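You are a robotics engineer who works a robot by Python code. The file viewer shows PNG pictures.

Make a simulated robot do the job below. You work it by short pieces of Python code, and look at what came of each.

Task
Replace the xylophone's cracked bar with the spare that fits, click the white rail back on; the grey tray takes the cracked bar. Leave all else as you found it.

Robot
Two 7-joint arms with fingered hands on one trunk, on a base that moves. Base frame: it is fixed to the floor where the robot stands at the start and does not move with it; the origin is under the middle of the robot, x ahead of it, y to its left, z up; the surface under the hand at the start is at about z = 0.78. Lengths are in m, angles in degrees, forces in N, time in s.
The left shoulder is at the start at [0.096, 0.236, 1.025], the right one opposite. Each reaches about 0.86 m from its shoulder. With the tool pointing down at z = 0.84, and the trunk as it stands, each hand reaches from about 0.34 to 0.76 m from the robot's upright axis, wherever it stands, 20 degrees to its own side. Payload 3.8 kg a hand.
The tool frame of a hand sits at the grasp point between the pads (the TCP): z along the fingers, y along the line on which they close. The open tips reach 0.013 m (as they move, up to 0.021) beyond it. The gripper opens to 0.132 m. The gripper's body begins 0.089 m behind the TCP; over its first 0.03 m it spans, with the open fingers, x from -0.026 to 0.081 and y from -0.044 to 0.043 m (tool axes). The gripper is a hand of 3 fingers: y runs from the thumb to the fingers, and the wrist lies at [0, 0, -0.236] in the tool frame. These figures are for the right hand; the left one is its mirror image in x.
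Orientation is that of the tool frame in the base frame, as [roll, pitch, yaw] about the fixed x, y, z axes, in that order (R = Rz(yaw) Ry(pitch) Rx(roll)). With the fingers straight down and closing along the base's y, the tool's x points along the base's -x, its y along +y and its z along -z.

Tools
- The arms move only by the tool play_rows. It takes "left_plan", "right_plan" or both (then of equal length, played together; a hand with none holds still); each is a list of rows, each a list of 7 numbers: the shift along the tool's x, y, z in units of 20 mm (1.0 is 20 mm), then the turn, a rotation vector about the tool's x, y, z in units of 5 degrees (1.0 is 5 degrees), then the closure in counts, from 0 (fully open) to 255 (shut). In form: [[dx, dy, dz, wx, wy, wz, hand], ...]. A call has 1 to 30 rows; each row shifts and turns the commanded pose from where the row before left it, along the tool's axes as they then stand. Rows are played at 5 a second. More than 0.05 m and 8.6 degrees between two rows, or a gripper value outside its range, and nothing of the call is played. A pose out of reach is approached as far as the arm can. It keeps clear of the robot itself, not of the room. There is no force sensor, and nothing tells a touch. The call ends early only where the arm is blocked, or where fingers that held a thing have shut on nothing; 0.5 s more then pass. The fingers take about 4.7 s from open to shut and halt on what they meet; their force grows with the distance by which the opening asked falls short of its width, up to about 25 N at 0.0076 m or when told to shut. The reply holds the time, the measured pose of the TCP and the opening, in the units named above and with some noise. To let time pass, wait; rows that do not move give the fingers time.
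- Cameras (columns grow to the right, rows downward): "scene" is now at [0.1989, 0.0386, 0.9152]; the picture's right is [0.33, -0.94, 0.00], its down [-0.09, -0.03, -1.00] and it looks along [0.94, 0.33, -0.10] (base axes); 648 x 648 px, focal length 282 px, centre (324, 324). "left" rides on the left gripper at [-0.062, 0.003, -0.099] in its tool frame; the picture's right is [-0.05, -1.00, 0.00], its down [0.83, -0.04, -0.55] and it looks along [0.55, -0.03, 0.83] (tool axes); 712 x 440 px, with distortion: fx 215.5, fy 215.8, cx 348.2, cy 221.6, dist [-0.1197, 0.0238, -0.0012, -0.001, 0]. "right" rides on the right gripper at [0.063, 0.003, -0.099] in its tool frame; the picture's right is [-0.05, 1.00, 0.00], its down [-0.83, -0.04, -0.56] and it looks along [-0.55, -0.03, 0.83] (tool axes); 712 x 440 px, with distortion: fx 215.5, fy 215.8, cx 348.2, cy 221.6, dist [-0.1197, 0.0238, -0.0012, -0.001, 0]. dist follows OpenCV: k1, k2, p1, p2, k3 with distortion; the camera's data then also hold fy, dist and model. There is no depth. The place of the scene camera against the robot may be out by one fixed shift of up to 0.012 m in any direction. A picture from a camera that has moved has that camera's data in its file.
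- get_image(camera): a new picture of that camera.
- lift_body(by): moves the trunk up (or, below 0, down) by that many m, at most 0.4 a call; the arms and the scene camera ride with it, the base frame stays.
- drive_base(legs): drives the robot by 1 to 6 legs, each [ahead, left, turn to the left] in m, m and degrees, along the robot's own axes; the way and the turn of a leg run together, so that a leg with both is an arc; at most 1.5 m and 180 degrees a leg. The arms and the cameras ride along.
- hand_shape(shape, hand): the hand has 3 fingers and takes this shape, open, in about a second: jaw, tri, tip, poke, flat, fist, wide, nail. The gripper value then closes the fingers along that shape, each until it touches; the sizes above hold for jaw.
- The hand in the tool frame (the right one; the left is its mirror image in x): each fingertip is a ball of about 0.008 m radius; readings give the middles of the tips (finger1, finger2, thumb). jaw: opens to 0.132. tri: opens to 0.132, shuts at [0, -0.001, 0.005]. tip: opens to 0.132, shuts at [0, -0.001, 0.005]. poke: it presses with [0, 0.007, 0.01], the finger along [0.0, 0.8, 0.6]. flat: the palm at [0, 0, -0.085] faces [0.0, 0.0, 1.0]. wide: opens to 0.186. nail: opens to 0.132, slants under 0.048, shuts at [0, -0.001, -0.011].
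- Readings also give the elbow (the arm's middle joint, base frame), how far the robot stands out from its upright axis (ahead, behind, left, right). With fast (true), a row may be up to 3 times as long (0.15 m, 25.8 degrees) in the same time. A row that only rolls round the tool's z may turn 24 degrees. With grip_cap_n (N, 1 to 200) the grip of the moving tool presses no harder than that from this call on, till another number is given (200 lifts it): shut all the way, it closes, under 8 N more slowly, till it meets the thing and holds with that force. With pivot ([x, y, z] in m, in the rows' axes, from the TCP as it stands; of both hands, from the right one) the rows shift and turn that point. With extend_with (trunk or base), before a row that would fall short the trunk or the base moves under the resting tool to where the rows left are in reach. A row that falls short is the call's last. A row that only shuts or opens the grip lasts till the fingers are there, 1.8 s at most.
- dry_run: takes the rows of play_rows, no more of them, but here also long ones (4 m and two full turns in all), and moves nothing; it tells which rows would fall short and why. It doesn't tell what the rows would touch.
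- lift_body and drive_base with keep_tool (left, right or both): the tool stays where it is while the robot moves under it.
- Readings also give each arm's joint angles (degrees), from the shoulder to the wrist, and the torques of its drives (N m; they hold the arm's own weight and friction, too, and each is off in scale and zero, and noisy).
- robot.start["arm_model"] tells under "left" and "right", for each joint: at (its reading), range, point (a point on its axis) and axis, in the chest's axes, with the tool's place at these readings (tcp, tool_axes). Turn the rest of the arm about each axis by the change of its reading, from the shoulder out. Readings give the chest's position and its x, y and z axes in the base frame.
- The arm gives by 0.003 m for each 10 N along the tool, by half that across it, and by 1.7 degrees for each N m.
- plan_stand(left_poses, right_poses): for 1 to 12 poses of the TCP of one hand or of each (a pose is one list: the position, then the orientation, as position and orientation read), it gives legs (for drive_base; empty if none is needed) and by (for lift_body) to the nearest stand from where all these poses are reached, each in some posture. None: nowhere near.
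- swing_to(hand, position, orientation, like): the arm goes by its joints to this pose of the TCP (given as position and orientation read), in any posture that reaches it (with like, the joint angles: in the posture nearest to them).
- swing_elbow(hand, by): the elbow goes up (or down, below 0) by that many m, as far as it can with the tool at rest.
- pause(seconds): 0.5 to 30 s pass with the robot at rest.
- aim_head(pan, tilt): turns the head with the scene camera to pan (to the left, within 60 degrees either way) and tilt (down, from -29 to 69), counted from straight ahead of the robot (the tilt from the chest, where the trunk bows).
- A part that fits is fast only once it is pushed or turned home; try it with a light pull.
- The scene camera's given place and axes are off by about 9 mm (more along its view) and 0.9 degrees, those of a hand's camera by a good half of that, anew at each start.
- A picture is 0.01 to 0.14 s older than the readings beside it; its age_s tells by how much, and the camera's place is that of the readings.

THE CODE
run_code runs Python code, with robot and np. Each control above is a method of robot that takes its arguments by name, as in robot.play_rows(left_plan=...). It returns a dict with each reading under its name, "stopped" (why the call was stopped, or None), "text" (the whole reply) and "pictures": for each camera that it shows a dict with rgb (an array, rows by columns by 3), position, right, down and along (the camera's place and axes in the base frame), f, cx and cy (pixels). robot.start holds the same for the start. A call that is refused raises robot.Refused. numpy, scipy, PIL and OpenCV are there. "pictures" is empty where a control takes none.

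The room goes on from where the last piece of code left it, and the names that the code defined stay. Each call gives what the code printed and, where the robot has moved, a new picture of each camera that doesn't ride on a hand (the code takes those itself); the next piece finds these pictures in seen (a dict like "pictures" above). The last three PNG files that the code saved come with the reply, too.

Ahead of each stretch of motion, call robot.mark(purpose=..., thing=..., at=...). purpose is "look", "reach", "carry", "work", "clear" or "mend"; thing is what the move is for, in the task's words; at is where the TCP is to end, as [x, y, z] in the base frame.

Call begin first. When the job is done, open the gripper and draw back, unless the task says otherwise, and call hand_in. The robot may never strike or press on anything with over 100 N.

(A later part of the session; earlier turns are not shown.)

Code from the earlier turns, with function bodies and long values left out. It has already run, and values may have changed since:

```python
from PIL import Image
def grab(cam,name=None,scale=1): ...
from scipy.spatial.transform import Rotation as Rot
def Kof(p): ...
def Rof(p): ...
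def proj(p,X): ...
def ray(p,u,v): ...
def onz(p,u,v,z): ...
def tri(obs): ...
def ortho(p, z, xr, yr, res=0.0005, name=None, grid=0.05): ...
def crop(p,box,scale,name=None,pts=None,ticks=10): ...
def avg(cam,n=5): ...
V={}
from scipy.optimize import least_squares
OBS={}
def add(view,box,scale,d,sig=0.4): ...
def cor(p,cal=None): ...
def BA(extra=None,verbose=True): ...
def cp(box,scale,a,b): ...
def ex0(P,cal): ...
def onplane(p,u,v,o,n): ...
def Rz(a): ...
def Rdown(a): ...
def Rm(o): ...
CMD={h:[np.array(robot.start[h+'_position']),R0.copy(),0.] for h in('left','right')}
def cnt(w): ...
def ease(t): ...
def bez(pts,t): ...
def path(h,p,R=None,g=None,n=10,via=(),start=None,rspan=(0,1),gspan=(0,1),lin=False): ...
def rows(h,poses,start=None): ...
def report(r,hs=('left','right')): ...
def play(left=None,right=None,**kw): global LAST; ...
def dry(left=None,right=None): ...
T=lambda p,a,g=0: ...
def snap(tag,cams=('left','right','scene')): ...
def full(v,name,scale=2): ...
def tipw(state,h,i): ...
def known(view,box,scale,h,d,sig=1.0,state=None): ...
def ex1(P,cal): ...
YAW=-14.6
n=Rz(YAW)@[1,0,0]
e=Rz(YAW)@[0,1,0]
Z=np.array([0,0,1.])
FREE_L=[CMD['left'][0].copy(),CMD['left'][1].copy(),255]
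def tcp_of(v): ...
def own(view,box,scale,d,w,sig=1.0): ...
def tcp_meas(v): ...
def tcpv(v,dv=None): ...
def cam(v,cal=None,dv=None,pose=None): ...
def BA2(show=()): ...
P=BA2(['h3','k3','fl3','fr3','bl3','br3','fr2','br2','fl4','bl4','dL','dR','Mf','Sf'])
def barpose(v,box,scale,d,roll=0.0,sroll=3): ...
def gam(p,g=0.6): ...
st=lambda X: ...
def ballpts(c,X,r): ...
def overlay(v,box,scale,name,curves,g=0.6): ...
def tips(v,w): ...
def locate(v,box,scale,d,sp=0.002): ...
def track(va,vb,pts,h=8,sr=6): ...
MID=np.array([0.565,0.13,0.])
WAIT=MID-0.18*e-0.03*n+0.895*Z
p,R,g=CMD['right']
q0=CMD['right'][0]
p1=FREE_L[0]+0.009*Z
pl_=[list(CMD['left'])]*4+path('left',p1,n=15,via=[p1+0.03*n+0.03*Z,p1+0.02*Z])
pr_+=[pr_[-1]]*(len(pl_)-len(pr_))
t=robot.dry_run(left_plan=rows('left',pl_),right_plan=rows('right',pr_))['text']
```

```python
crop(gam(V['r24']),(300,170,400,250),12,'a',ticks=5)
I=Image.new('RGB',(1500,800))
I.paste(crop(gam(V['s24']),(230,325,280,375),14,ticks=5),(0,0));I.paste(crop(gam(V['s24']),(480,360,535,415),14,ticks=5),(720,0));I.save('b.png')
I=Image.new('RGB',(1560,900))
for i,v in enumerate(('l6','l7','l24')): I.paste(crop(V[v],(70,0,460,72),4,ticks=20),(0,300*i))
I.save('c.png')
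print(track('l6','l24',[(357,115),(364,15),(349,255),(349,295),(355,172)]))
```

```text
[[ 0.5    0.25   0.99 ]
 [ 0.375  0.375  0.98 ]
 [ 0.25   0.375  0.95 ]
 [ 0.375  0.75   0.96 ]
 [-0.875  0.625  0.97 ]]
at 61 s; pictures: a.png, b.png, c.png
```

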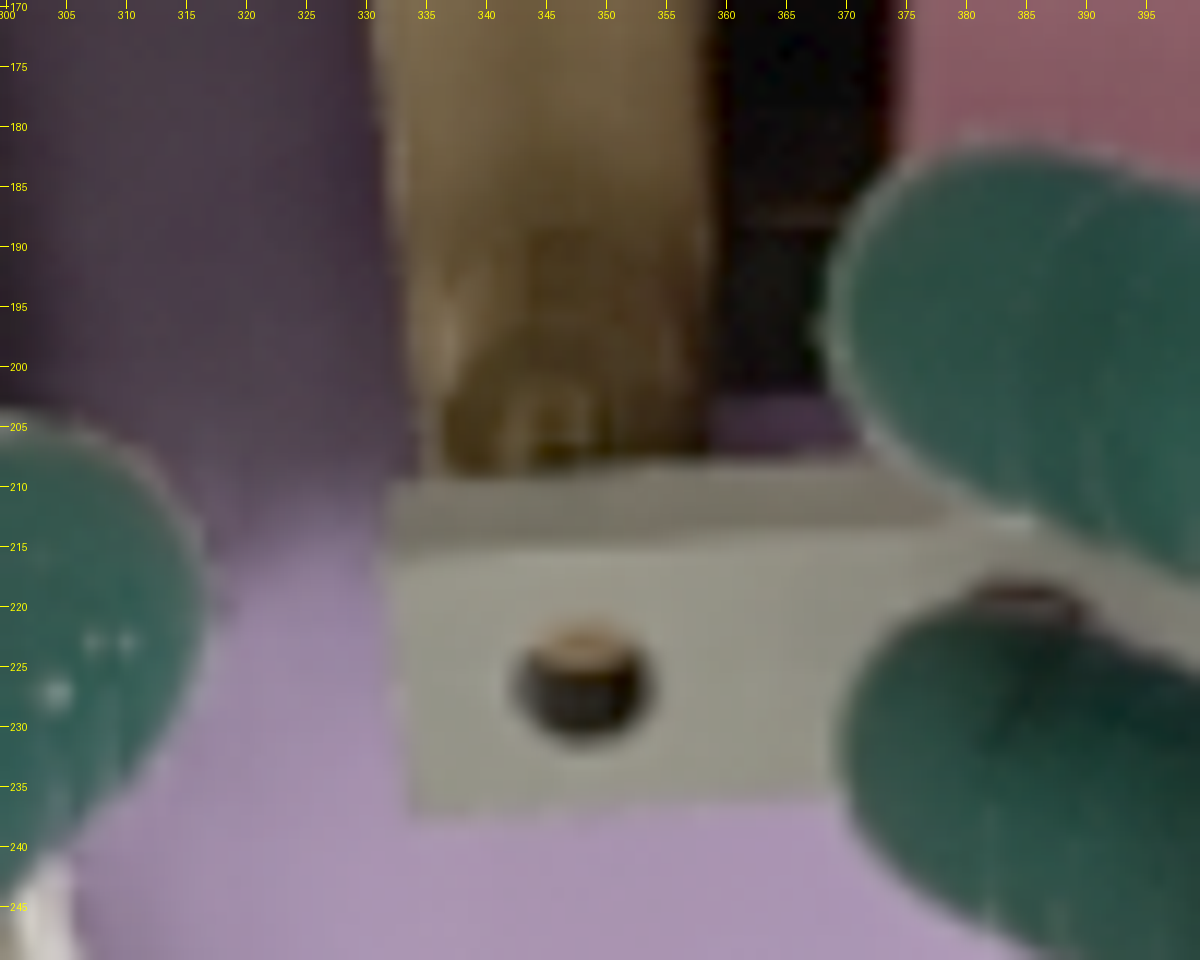

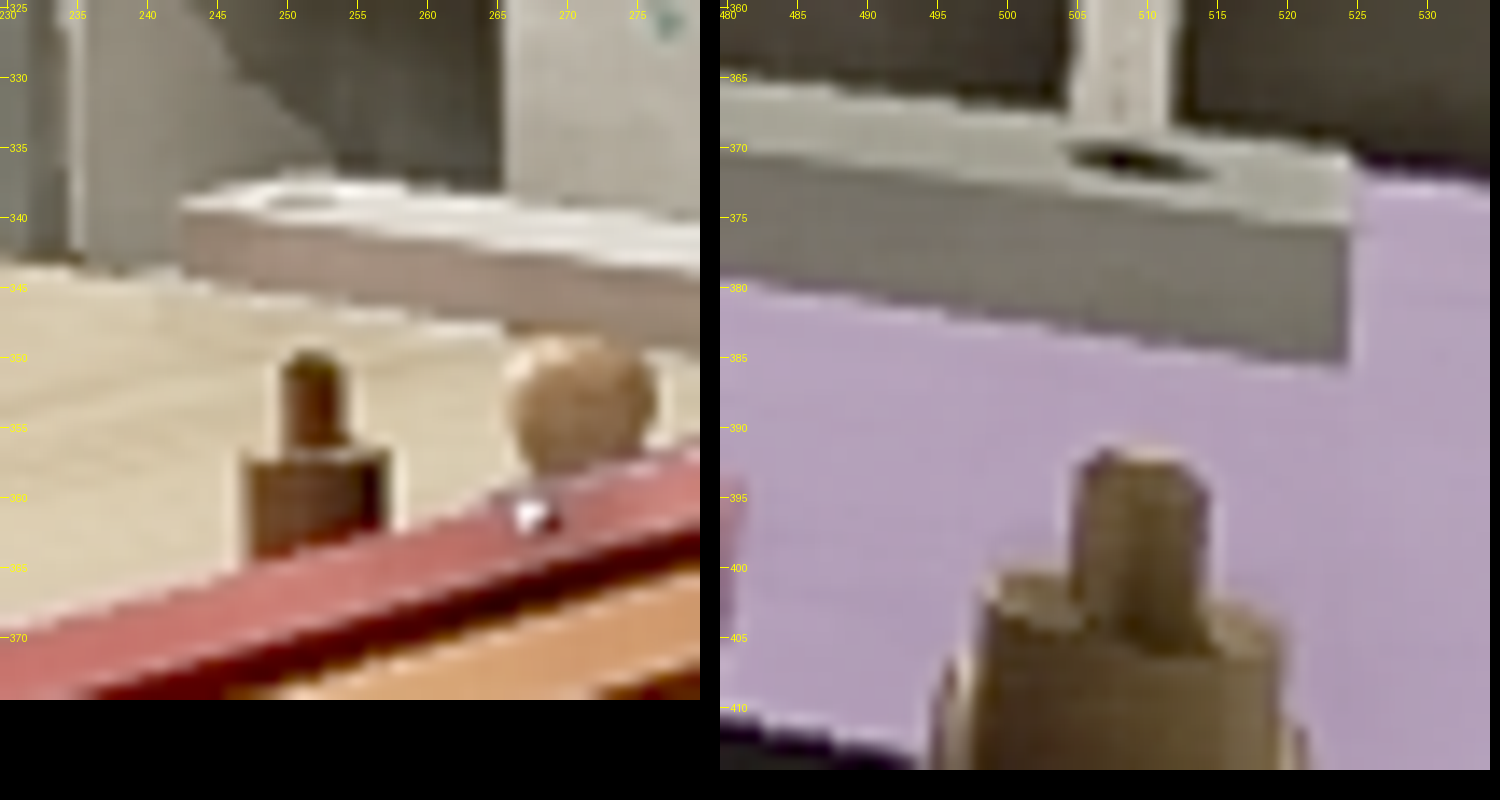

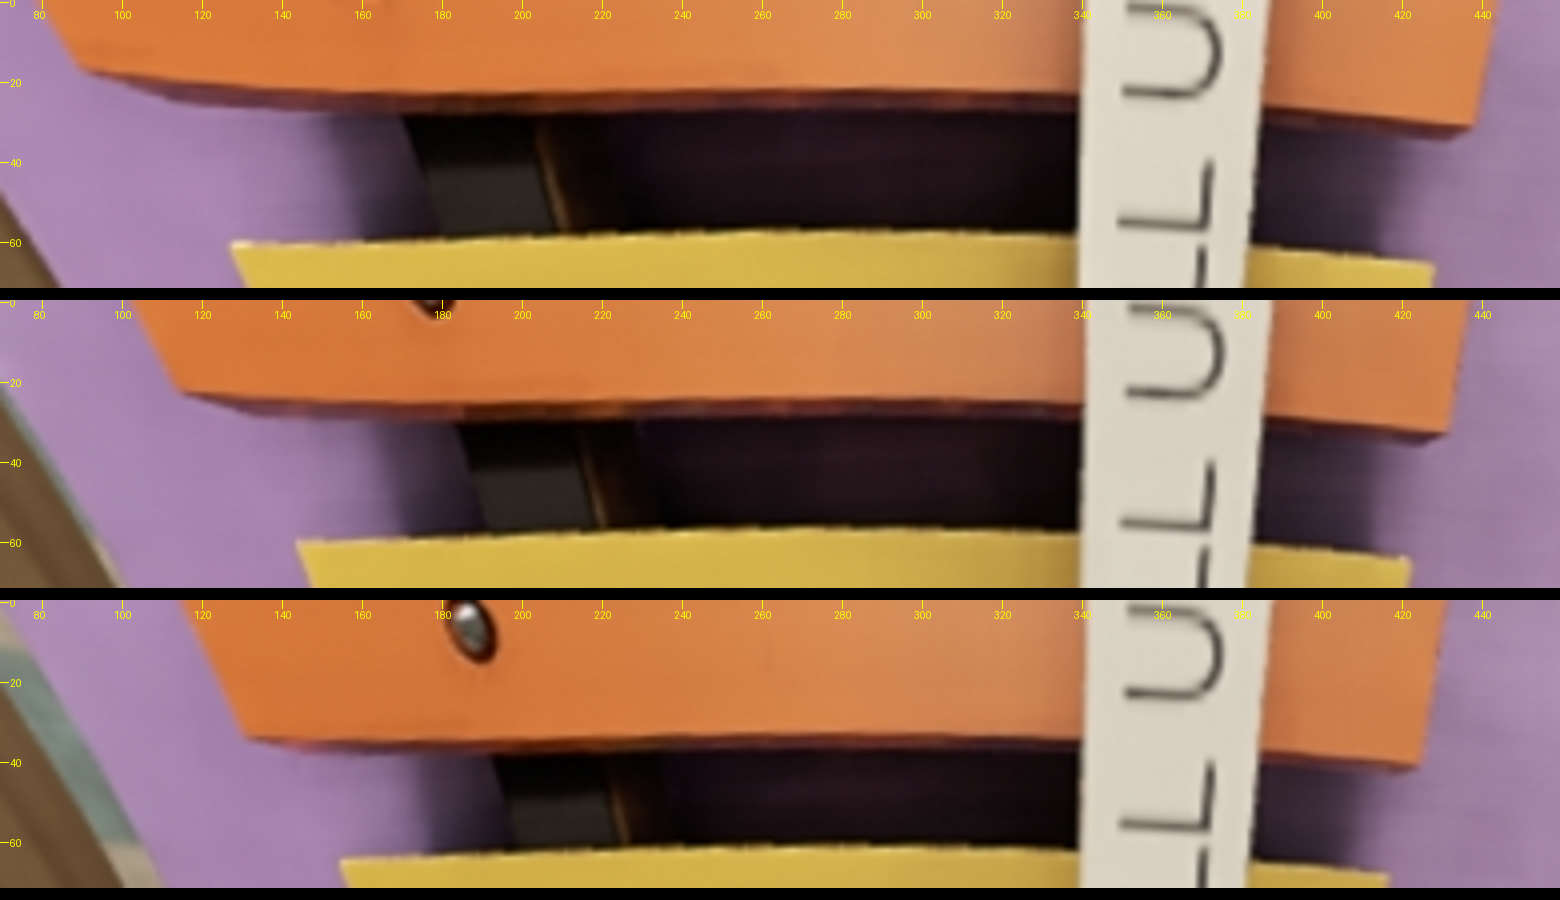

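```python
def fitl(v,d):
    tp,R=tcpv(v);X=np.array([XO[k] for k in d]);uv=np.array([cp((70,0),4,*d[k]) for k in d])
    f=lambda x:(proj(cam(v,pose=(tp+x[:3],Rz(np.degrees(x[3]))@R)),X)-uv).ravel()
    x=least_squares(f,np.zeros(4),x_scale=1e-3).x;R=Rz(np.degrees(x[3]))@R
    print(v,st(tp+x[:3])*1e3,Rot.from_matrix(R).as_euler('xyz',degrees=True).round(2))
XO={'fr1':P['fr1'],'br1':onz(cam('l1'),*OBS['l1','br1'][:2],P['fr1'][2])}
fitl('l6',{'fr1':(78,67),'br1':(1474,125)});fitl('l7',{'fr1':(181,392-300),'br1':(1449,431-300)});fitl('l24',{'fr1':(245,736-600),'br1':(1420,765-600)})
s=cam('s24');c=cam('r24')
HR,res=tri([(s,*cp((480,360),14,1134-720,163)),(c,*cp((300,170),12,585,688))]);print('hole R',st(HR)*1e3,res,'dowel',st(P['dR'])*1e3)
for nm,box,a,b,D in (('L',(230,325),(303,202),(312,400),P['dL']),('R',(480,360),(1134-720,163),(1140-720,520),P['dR'])):
    A=onplane(s,*cp(box,14,*a),D,n);B=onplane(s,*cp(box,14,*b),D,n);print(nm,st(A-B)*1e3,A[2])
A=onplane(c,*cp((300,170),12,585,688),P['dR'],n);B=onplane(c,*cp((300,170),12,556,430),P['dR'],n);print(st(A-B)*1e3)
```

```text
l6 [513.4409 267.9446 848.7561] [ 179.81    0.03 -104.7 ]
l7 [512.5606 266.7382 861.1258] [ 179.99   -0.09 -104.78]
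l24 [513.8751 269.7393 869.3546] [ 179.91   -0.02 -104.64]
hole R [515.2107  89.4169 855.6439] [array([-0.1, -0. ]), array([-0.1,  0. ])] dowel [512.8276  87.3563 835.0161]
L [ 0.      0.9042 24.0476] 0.8546304473522777
R [ 0.      1.8595 25.0621] 0.8561756386047474
[ 0.      1.8273 32.7501]
at 61 s; pictures: none, as the robot has not moved
```

```python
p=CMD['left'][0]-0.0009*n-0.0016*e
r=play(left=path('left',np.r_[p[:2],0.8525],n=6,via=[p,p-0.004*Z]))
snap('25');print(tcpv('l25')[0])
print(track('l24','l25',[(357,115),(364,15),(349,255),(349,295),(355,172)]))
def ends(t,name,refs=()):
    I=Image.new('RGB',(1560,500*(1+len(refs))))
    for i,tt in enumerate((t,*refs)):
        I.paste(crop(gam(V['s'+tt]),(230,330,280,380),10,ticks=5),(0,500*i));I.paste(crop(gam(V['s'+tt]),(480,378,535,428),10,ticks=5),(505,500*i))
        I.paste(crop(gam(V['r'+tt]),(322,185,372,235),10,ticks=5),(1060,500*i))
    I.save(name+'.png')
ends('25','a',('6',));crop(V['s25'],(160,300,540,560),4,'c',ticks=20)
```

```text
t 62.8 stopped None chest [0.0502, 0.0002, 1.0287] base [0.0022, -0.0023, -0.3]
left [0.5647 0.1317 0.8534] [179.9, -0.1, -104.6] err mm [0.3 2.8 0.9] deg [-0.07  0.12 -0.1 ] w 0.0099
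   tips [[-0.0116, 0.0132, 0.0059], [0.0122, 0.0122, 0.006], [0.0008, -0.0123, 0.0041]] 
   q [116.1, 56.5, -70.4, 89.8, -85.0, 94.6, 45.2] tau [15.75, 6.13, 8.3, 0.08, 0.09, 0.01, -0.12] elbow [0.3906, 0.371, 1.0656]
[0.5643 0.1309 0.8537]
[[-0.125 -0.125  1.   ]
 [-0.25  -0.375  0.99 ]
 [ 0.125 -0.125  0.99 ]
 [ 0.    -0.375  0.97 ]
 [ 0.375  0.     0.99 ]]
at 63 s; pictures: scene, a.png, c.png
```

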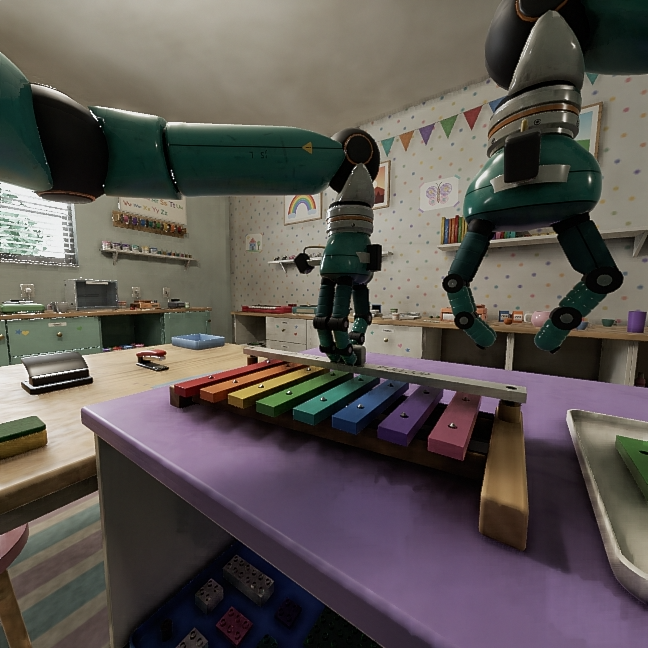

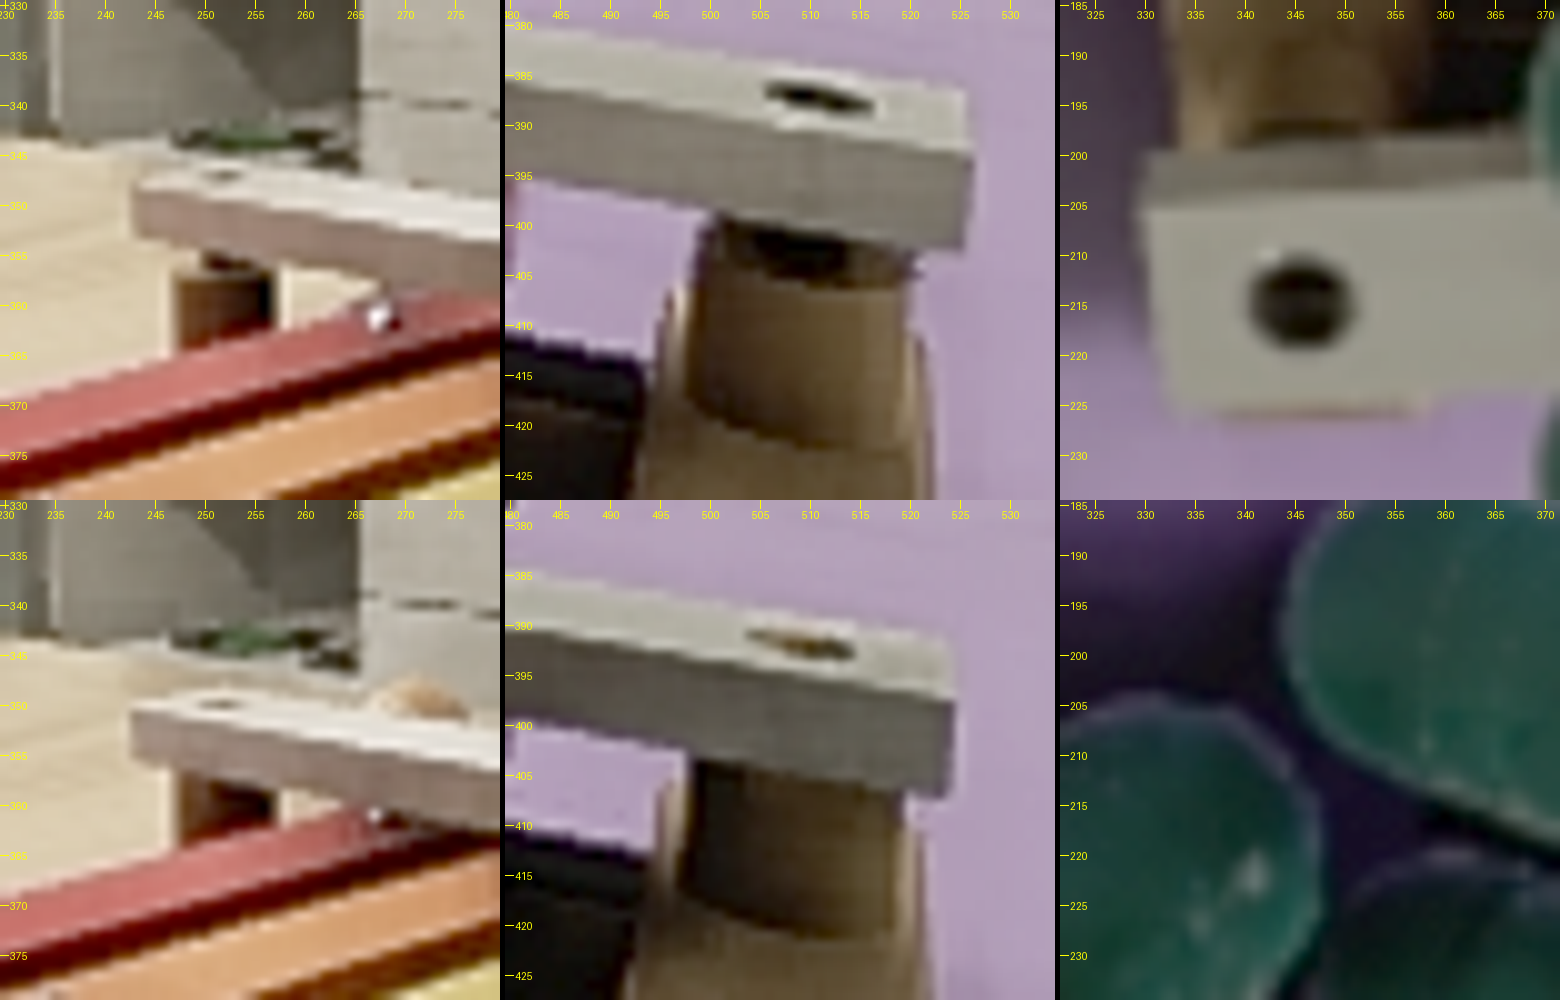

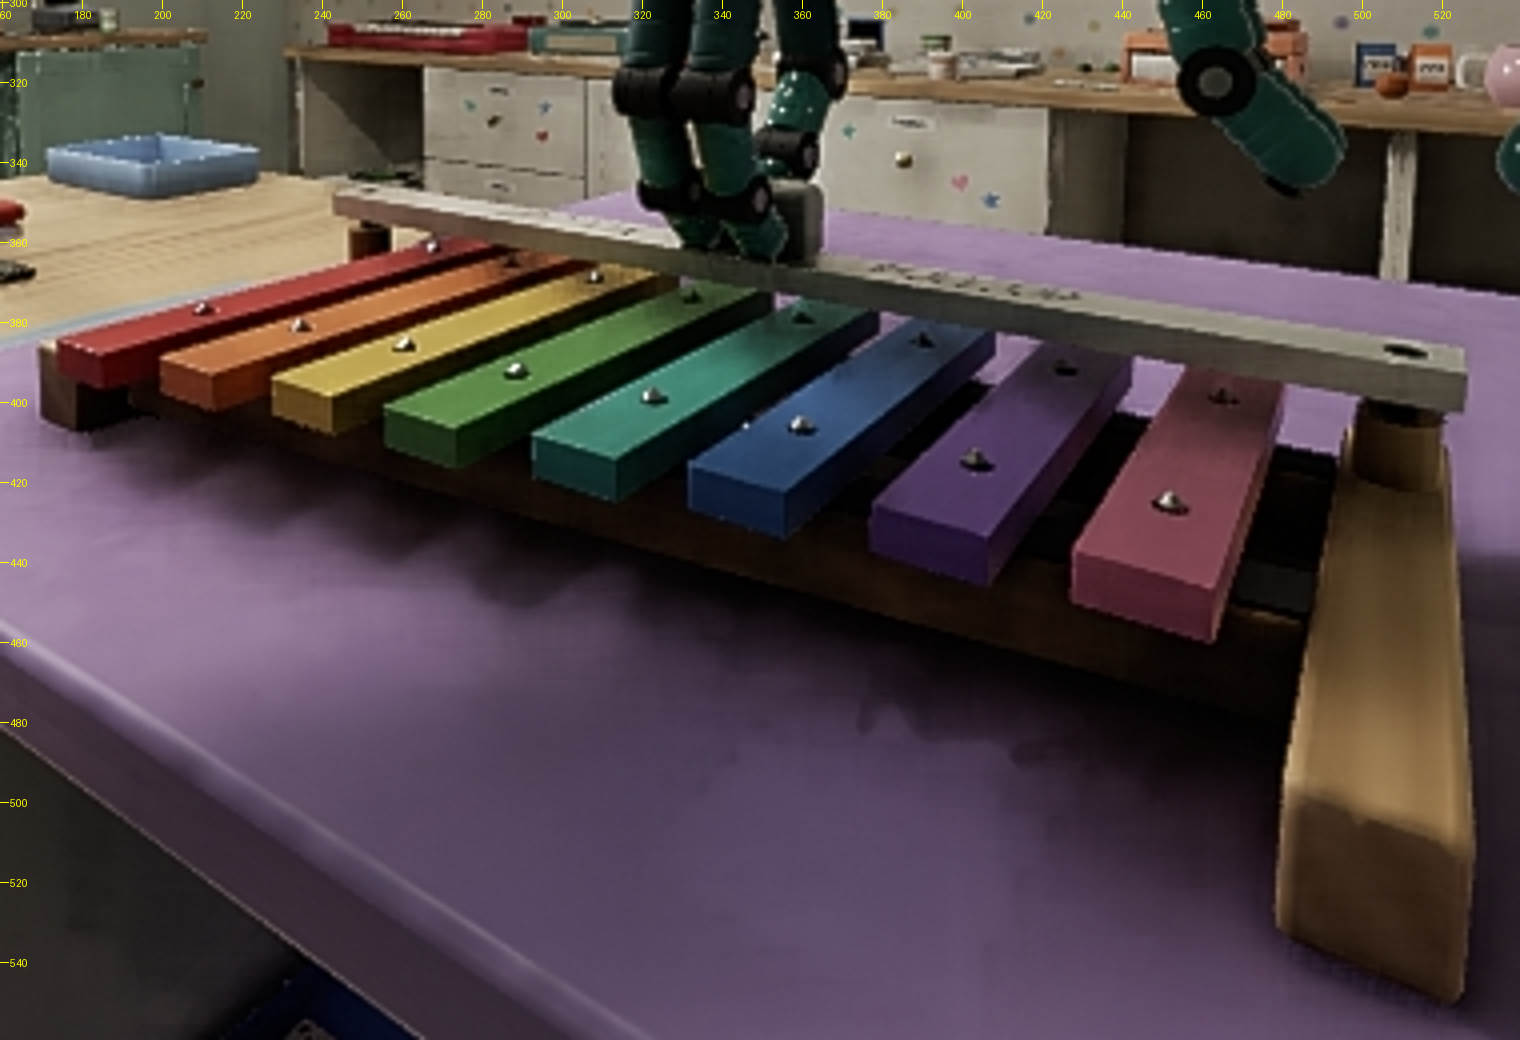

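```python
robot.mark(purpose='work',thing='white rail',at=[0.565,0.130,0.848])
p=CMD['left'][0]
r=play(left=path('left',np.r_[p[:2],0.834],n=6,lin=True))
snap('26');print(tcpv('l26')[0])
print(track('l24','l26',[(357,115),(364,15),(349,255),(349,295),(355,172)]))
ends('26','a',('0',));crop(V['s26'],(160,300,540,560),4,'c',ticks=20);full('l26','b')
```

```text
t 64.1 stopped None chest [0.0496, 0.0006, 1.0276] base [0.0022, -0.0023, -0.3]
left [0.5633 0.1313 0.8463] [-179.5, 0.0, -104.4] err mm [-1.1  2.4 12.3] deg [-0.12 -0.48  0.1 ] w 0.0119
   tips [[-0.0123, 0.0132, 0.0045], [0.0118, 0.0126, 0.0052], [-0.0007, -0.0142, 0.0026]] 
   q [116.7, 57.1, -72.3, 90.4, -84.8, 92.7, 45.4] tau [5.1, 0.52, 1.58, 0.72, 0.55, -0.54, -0.22] elbow [0.386, 0.3723, 1.063]
[0.5637 0.131  0.8465]
[[ 0.75   0.     0.98 ]
 [ 1.375 -1.75   0.99 ]
 [ 0.25   1.125  0.95 ]
 [-0.125  0.75   0.94 ]
 [ 2.375  0.625  0.96 ]]
at 64 s; pictures: scene, a.png, c.png, b.png
```

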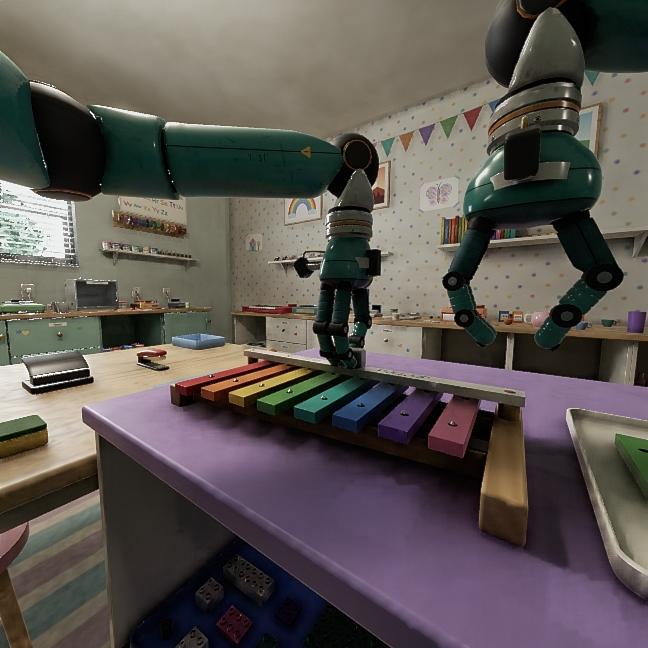

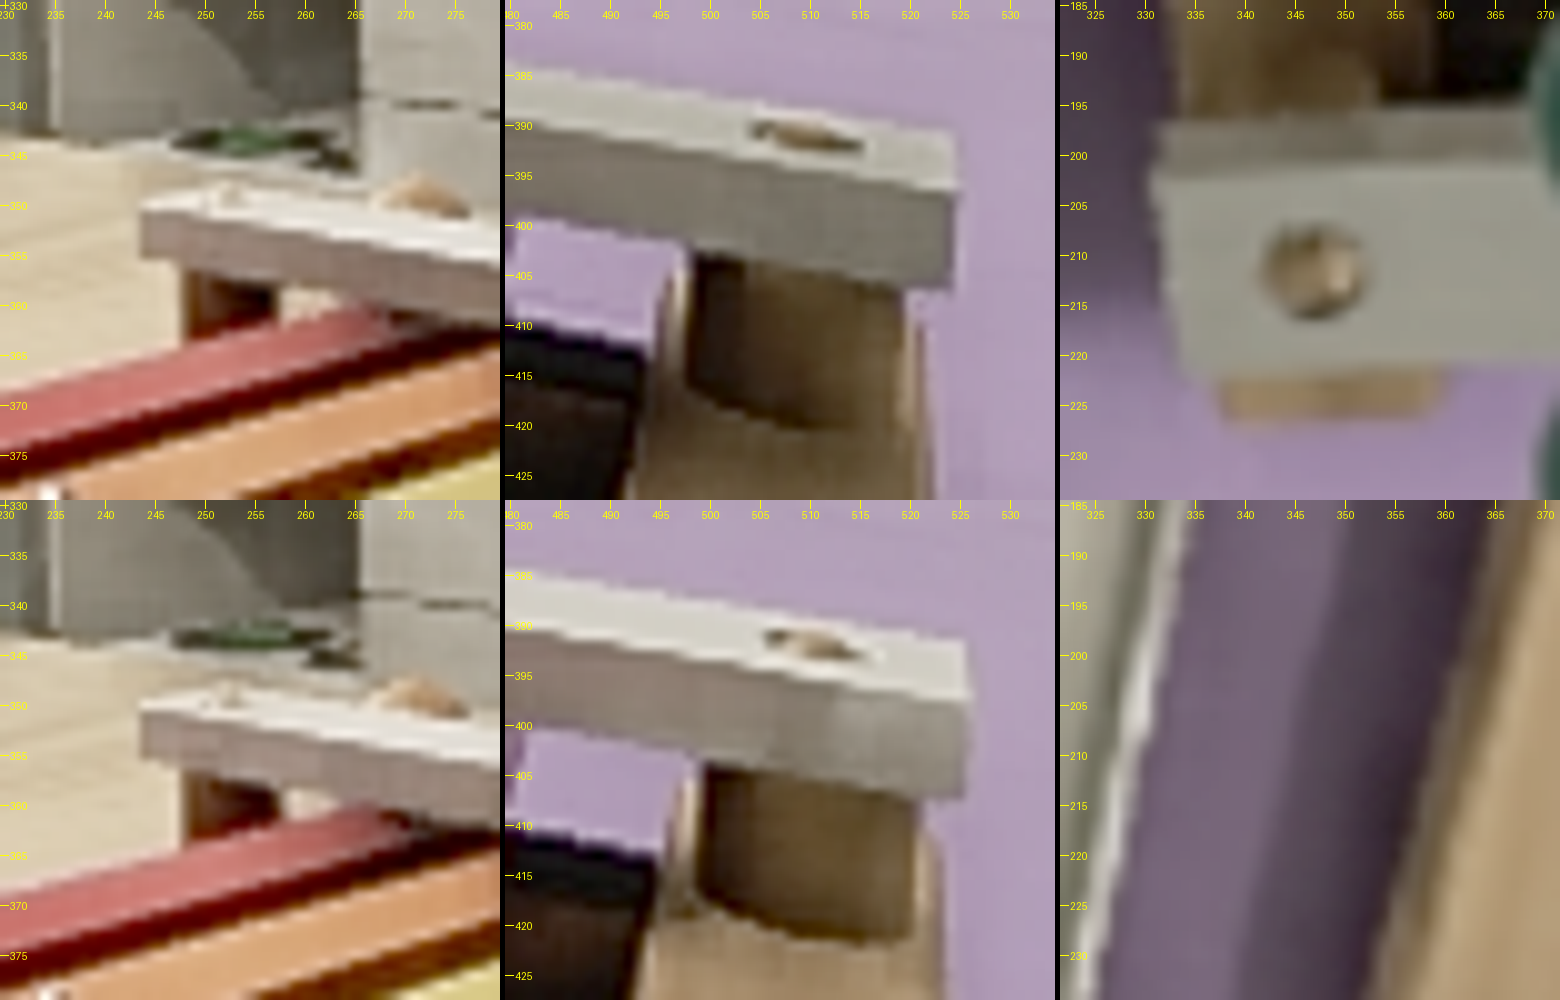

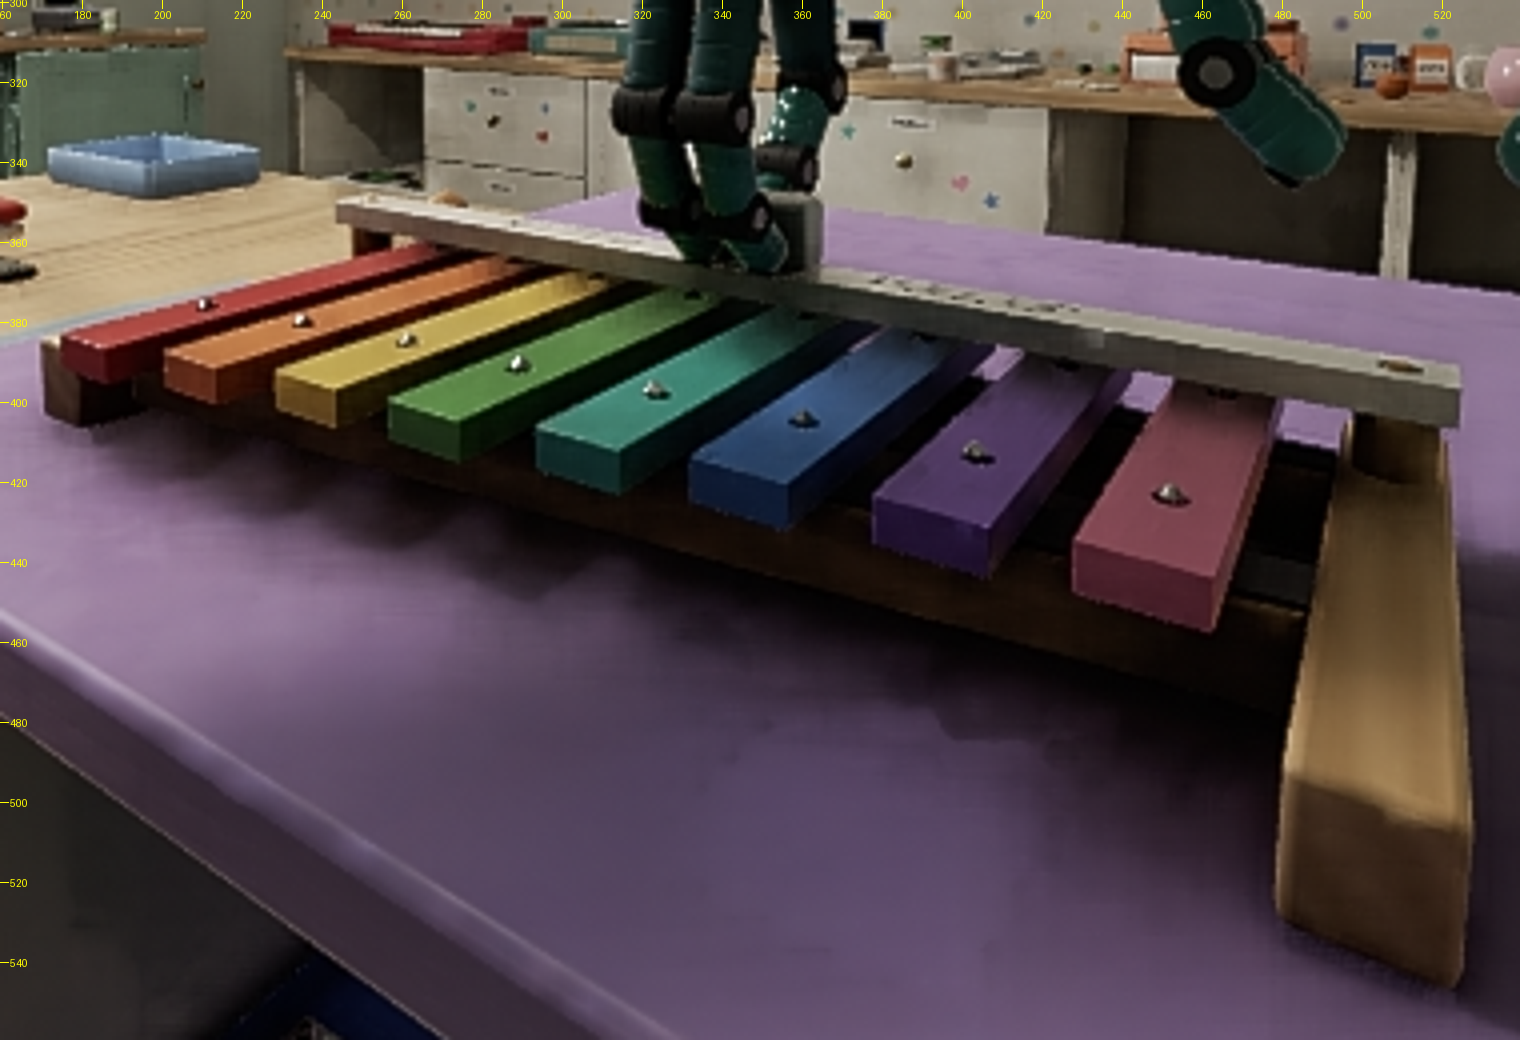

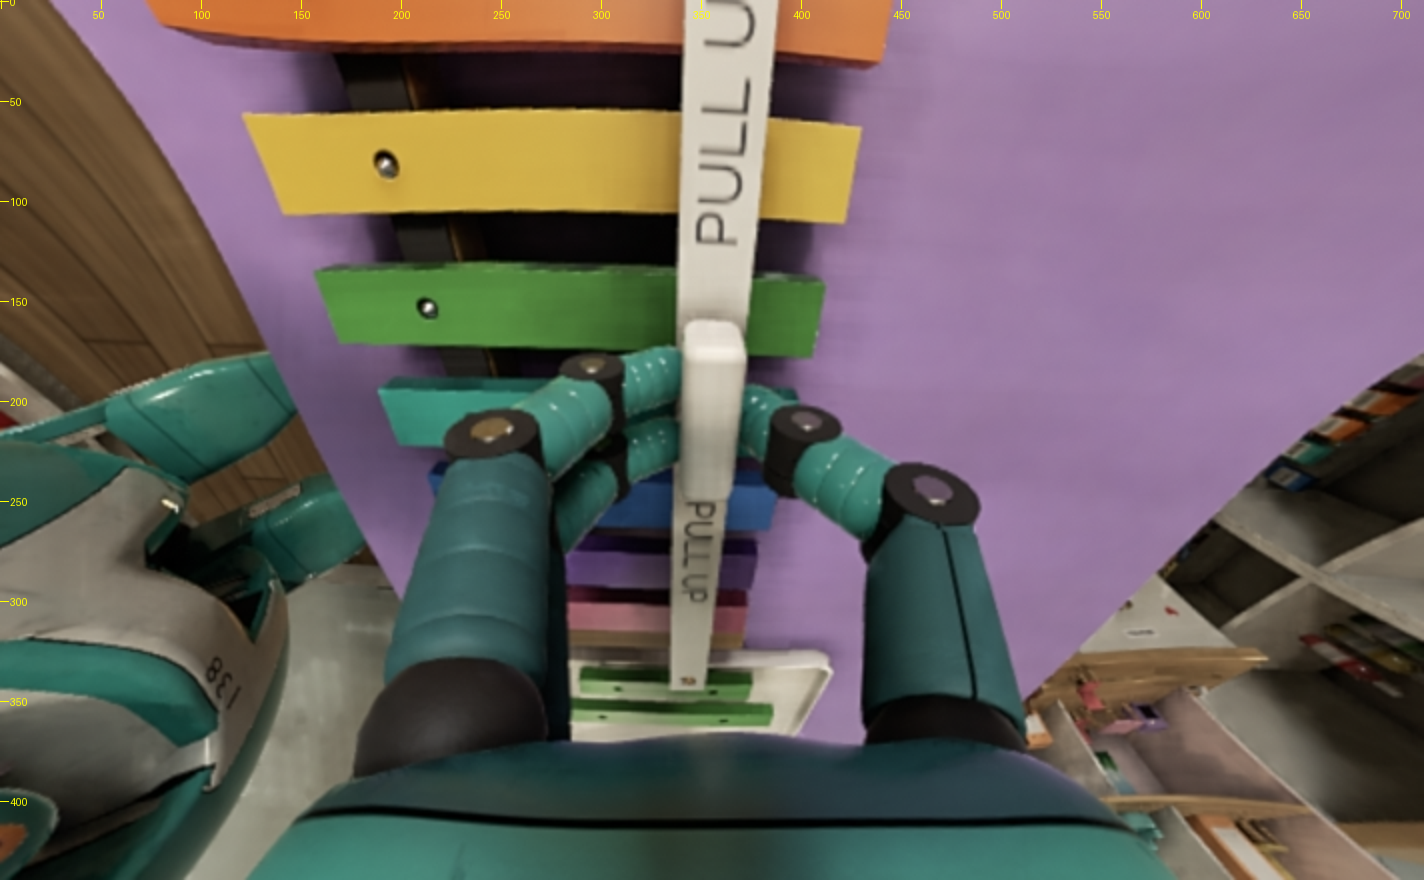

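```python
robot.mark(purpose='work',thing='white rail (light pull)',at=[0.565,0.130,0.852])
p=CMD['left'][0]
r=play(left=path('left',np.r_[p[:2],0.8525],n=5))
snap('27');print(tcpv('l27')[0])
print(track('l24','l27',[(357,115),(364,15),(349,255),(349,295),(355,172)]))
ends('27','a',('26',));crop(V['s27'],(160,300,540,560),4,'c',ticks=20)
print(V['s27']['position'],V['s26']['position'])
print(track('s26','s27',[(82,408),(568,412),(252,353),(510,397),(510,419),(523,545),(179,404)],h=6))
```

```text
t 65.4 stopped None chest [0.0522, -0.0009, 1.0265] base [0.0021, -0.0023, -0.3]
left [0.562  0.1319 0.8536] [180.0, -0.1, -104.5] err mm [-2.4  3.   1.1] deg [-0.1   0.03 -0.  ] w 0.011
   tips [[-0.0123, 0.0132, 0.0045], [0.0118, 0.0126, 0.0052], [-0.0007, -0.0142, 0.0026]] 
   q [117.3, 57.3, -72.0, 90.4, -84.0, 93.7, 45.4] tau [18.86, 6.6, 9.76, -0.65, -0.08, 0.05, -0.13] elbow [0.3897, 0.3712, 1.0656]
[0.5619 0.132  0.8533]
[[ 0.75   0.     0.99 ]
 [ 0.75  -0.5    0.99 ]
 [ 0.75  -0.125  0.97 ]
 [ 0.5   -0.375  0.93 ]
 [ 1.125  0.125  0.99 ]]
[0.199  0.0387 0.9142] [0.1977 0.0387 0.9147]
[[-1.    -0.375  1.   ]
 [ 0.5   -0.75   0.97 ]
 [-1.25  -2.625  0.91 ]
 [-0.25  -4.75   0.93 ]
 [-0.125 -4.375  0.94 ]
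 [ 0.125 -0.5    0.89 ]
 [-0.875 -0.375  0.98 ]]
at 66 s; pictures: scene, a.png, c.png
```

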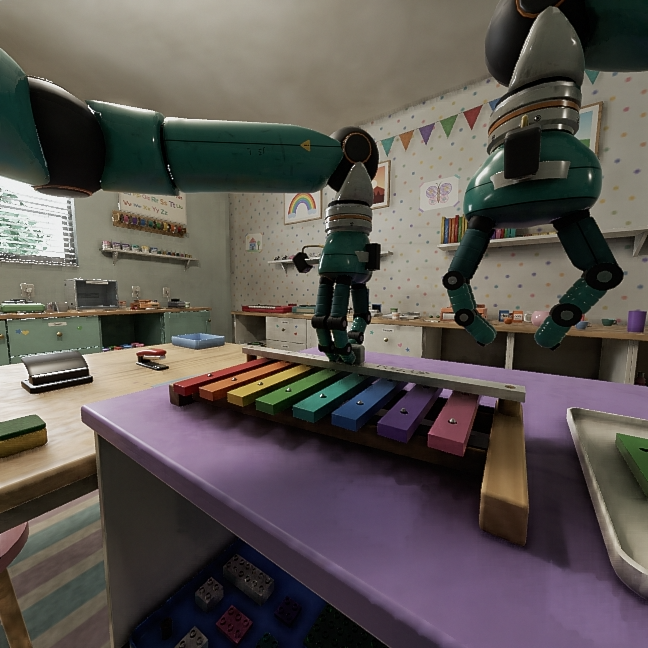

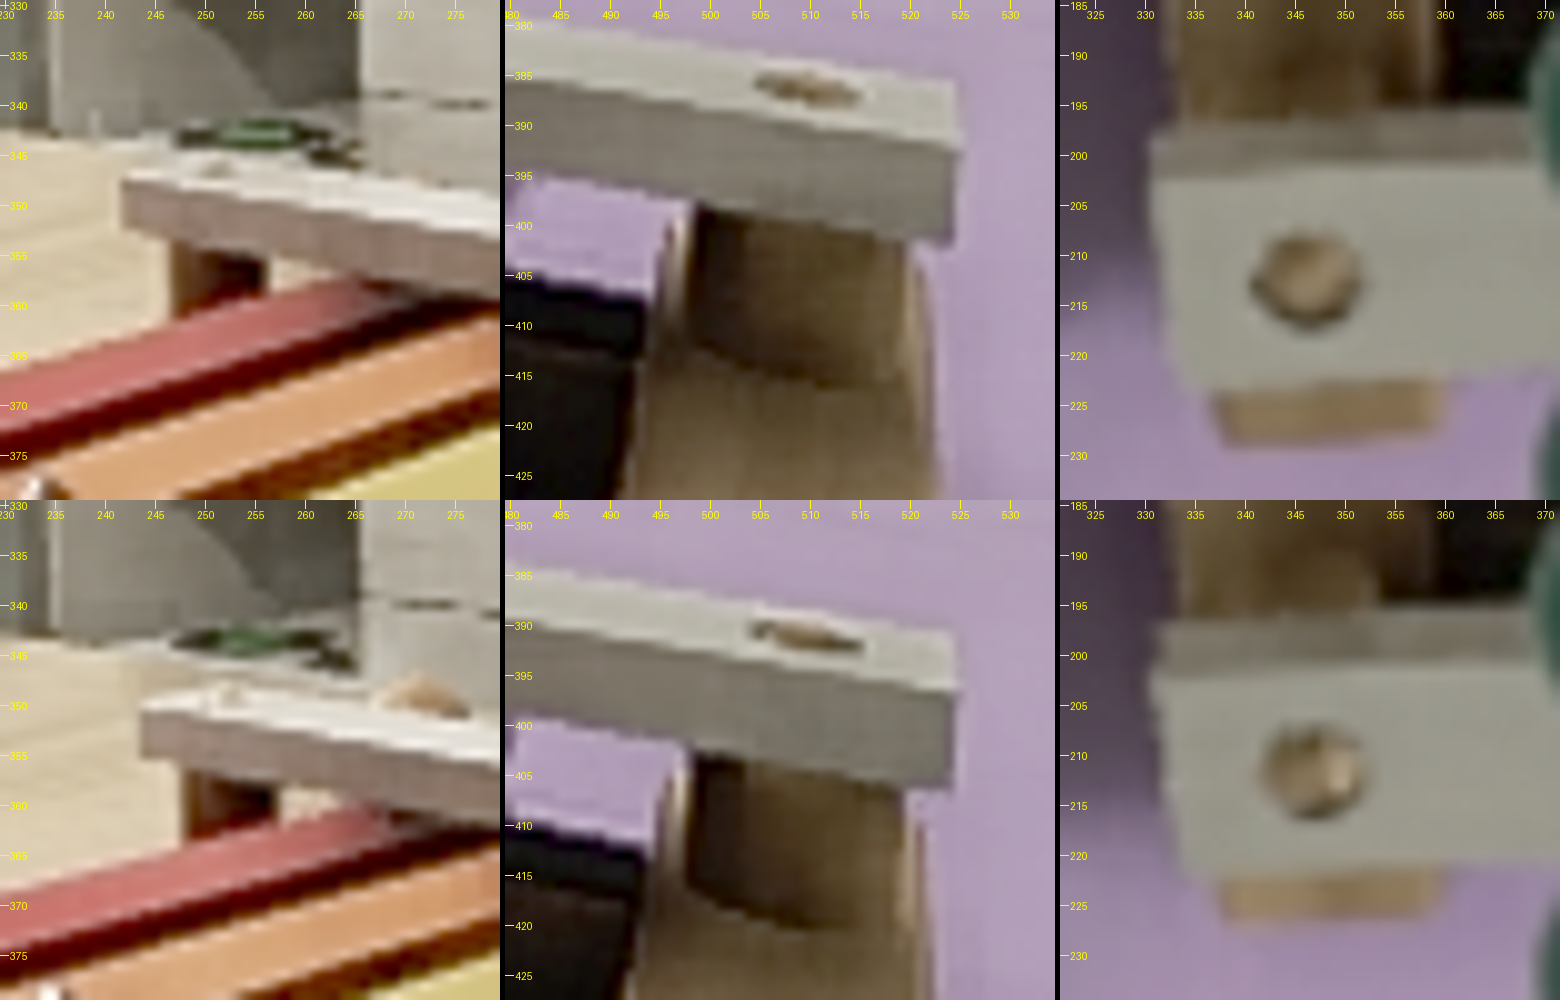

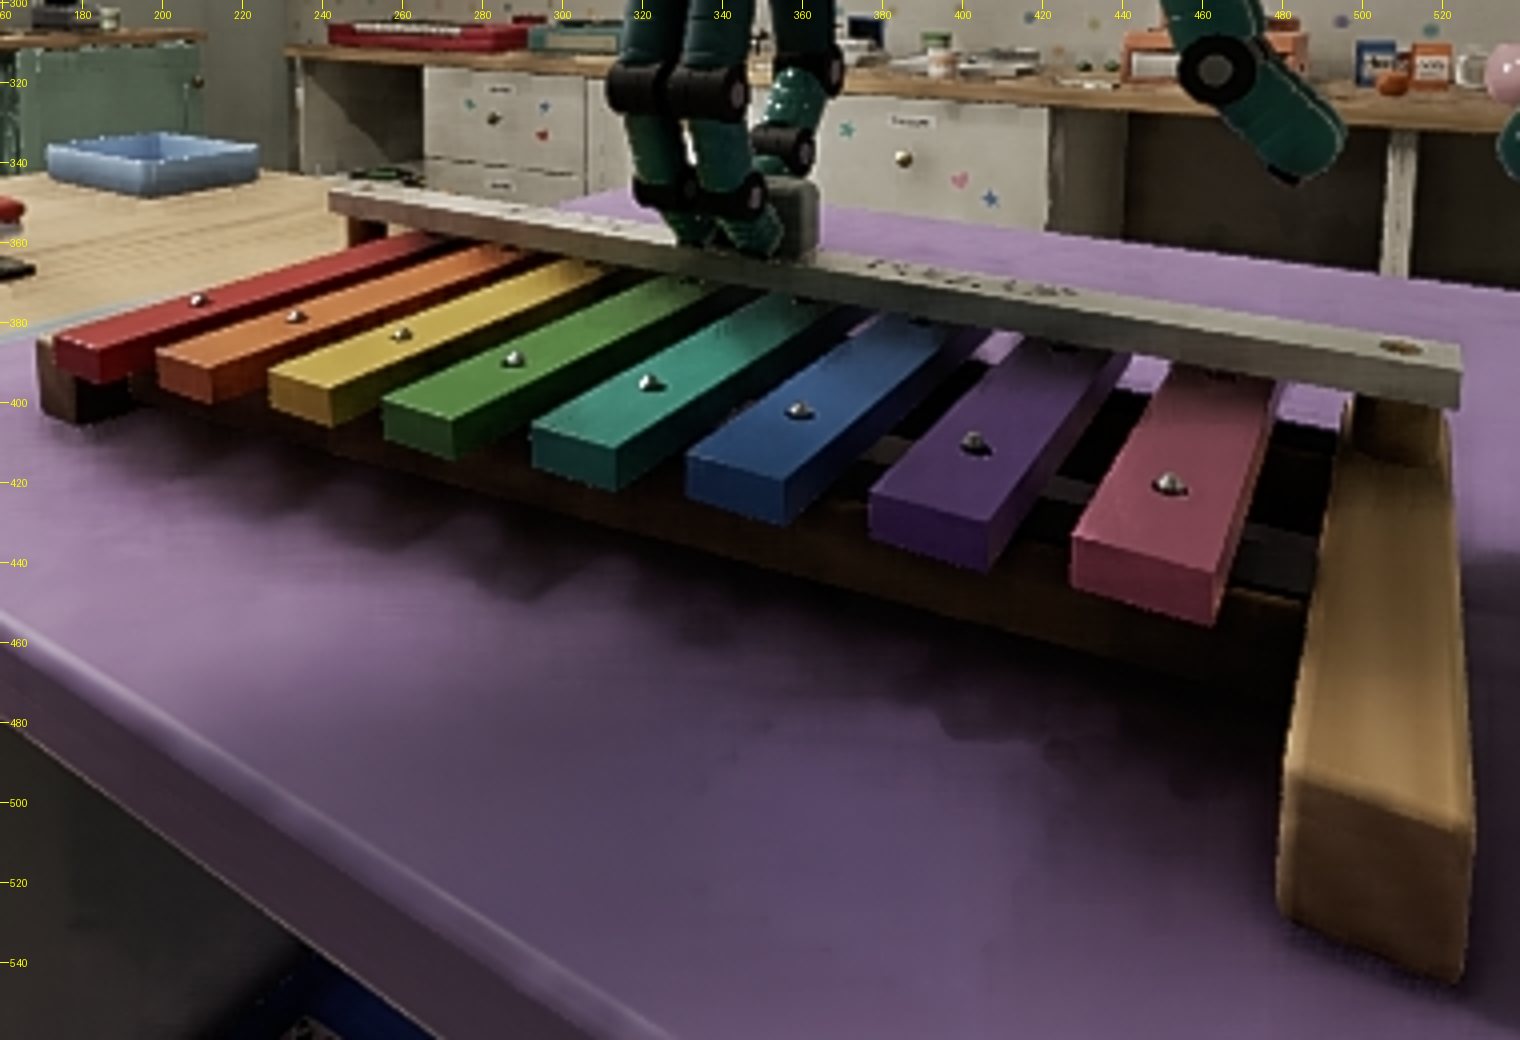

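```python
p=CMD['left'][0]
robot.mark(purpose='work',thing='white rail',at=[0.565,0.130,0.848])
r=play(left=path('left',np.r_[p[:2],0.8445],n=3))
LE=np.array([0.53,0.19,0.96]);RE=np.array([0.455,-0.075,0.955])
robot.mark(purpose='clear',thing='white rail',at=LE.tolist())
p,R,g=CMD['left'];q=CMD['right'][0]
r=play(left=[[p,R,cnt(.032)]])
assert r['left_grip_width']>0.024
r=play(path('left',LE,g=cnt(.09),n=11,via=[p+.05*Z,p+.08*Z]),path('right',RE,g=cnt(.085),n=11,via=[q+.03*Z]))
snap('28')
full('l28','a');full('r28','b');crop(V['s28'],(160,300,540,560),4,'c',ticks=20)
```

```text
t 66.3 stopped None chest [0.0519, -0.0009, 1.0267] base [0.0022, -0.0023, -0.3]
left [0.5633 0.1308 0.8472] [-179.9, -0.1, -104.4] err mm [-1.1  1.9  2.7] deg [-0.12 -0.07  0.1 ] w 0.0111
   tips [[-0.0123, 0.0132, 0.0045], [0.0118, 0.0126, 0.0052], [-0.0007, -0.0142, 0.0026]] 
   q [116.8, 57.0, -72.1, 90.3, -84.5, 93.2, 45.4] tau [13.35, 4.2, 7.02, 0.2, 0.36, 0.06, -0.2] elbow [0.3895, 0.372, 1.0657]
t 67.5 stopped None chest [0.052, -0.001, 1.0266] base [0.0022, -0.0023, -0.3]
left [0.5628 0.1308 0.8454] [180.0, -0.1, -104.5] err mm [-1.6  1.9  0.9] deg [-0.1   0.03 -0.  ] w 0.0308
   tips [[-0.013, 0.0235, 0.0062], [0.012, 0.0243, 0.0057], [0.0001, -0.0244, 0.0042]] 
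   q [116.6, 57.0, -72.2, 90.5, -84.6, 93.0, 45.5] tau [15.69, 6.12, 7.89, -0.53, -0.01, 0.15, -0.19] elbow [0.388, 0.3727, 1.0606]
t 70.1 stopped None chest [0.052, -0.001, 1.0265] base [0.0022, -0.0023, -0.3]
left [0.5286 0.1908 0.9615] [180.0, -0.2, -104.5] err mm [-1.4  0.8  1.5] deg [-0.19  0.05  0.  ] w 0.0875
   tips [[-0.0117, 0.0518, 0.0064], [0.0125, 0.0524, 0.0061], [-0.0007, -0.0533, 0.0038]] 
   q [125.1, 68.8, -67.0, 95.2, -74.7, 104.2, 43.1] tau [14.26, 3.95, 7.35, -1.17, -0.02, 0.26, -0.22] elbow [0.3521, 0.4166, 1.119]
right [ 0.454  -0.0731  0.9551] [179.8, 0.3, 165.4] err mm [-1.   1.9  0.1] deg [ 0.12 -0.34  0.  ] w 0.0816
   tips [[0.012, 0.0507, 0.0058], [-0.0114, 0.0502, 0.0055], [0.0006, -0.0511, 0.0041]] 
   q [127.4, 56.3, -64.4, 106.4, 107.9, -102.1, 6.6] tau [15.31, 3.21, 3.83, -2.64, -0.13, -0.05, 0.12] elbow [0.3848, -0.3589, 1.1173]
at 70 s; pictures: scene, a.png, b.png, c.png
```

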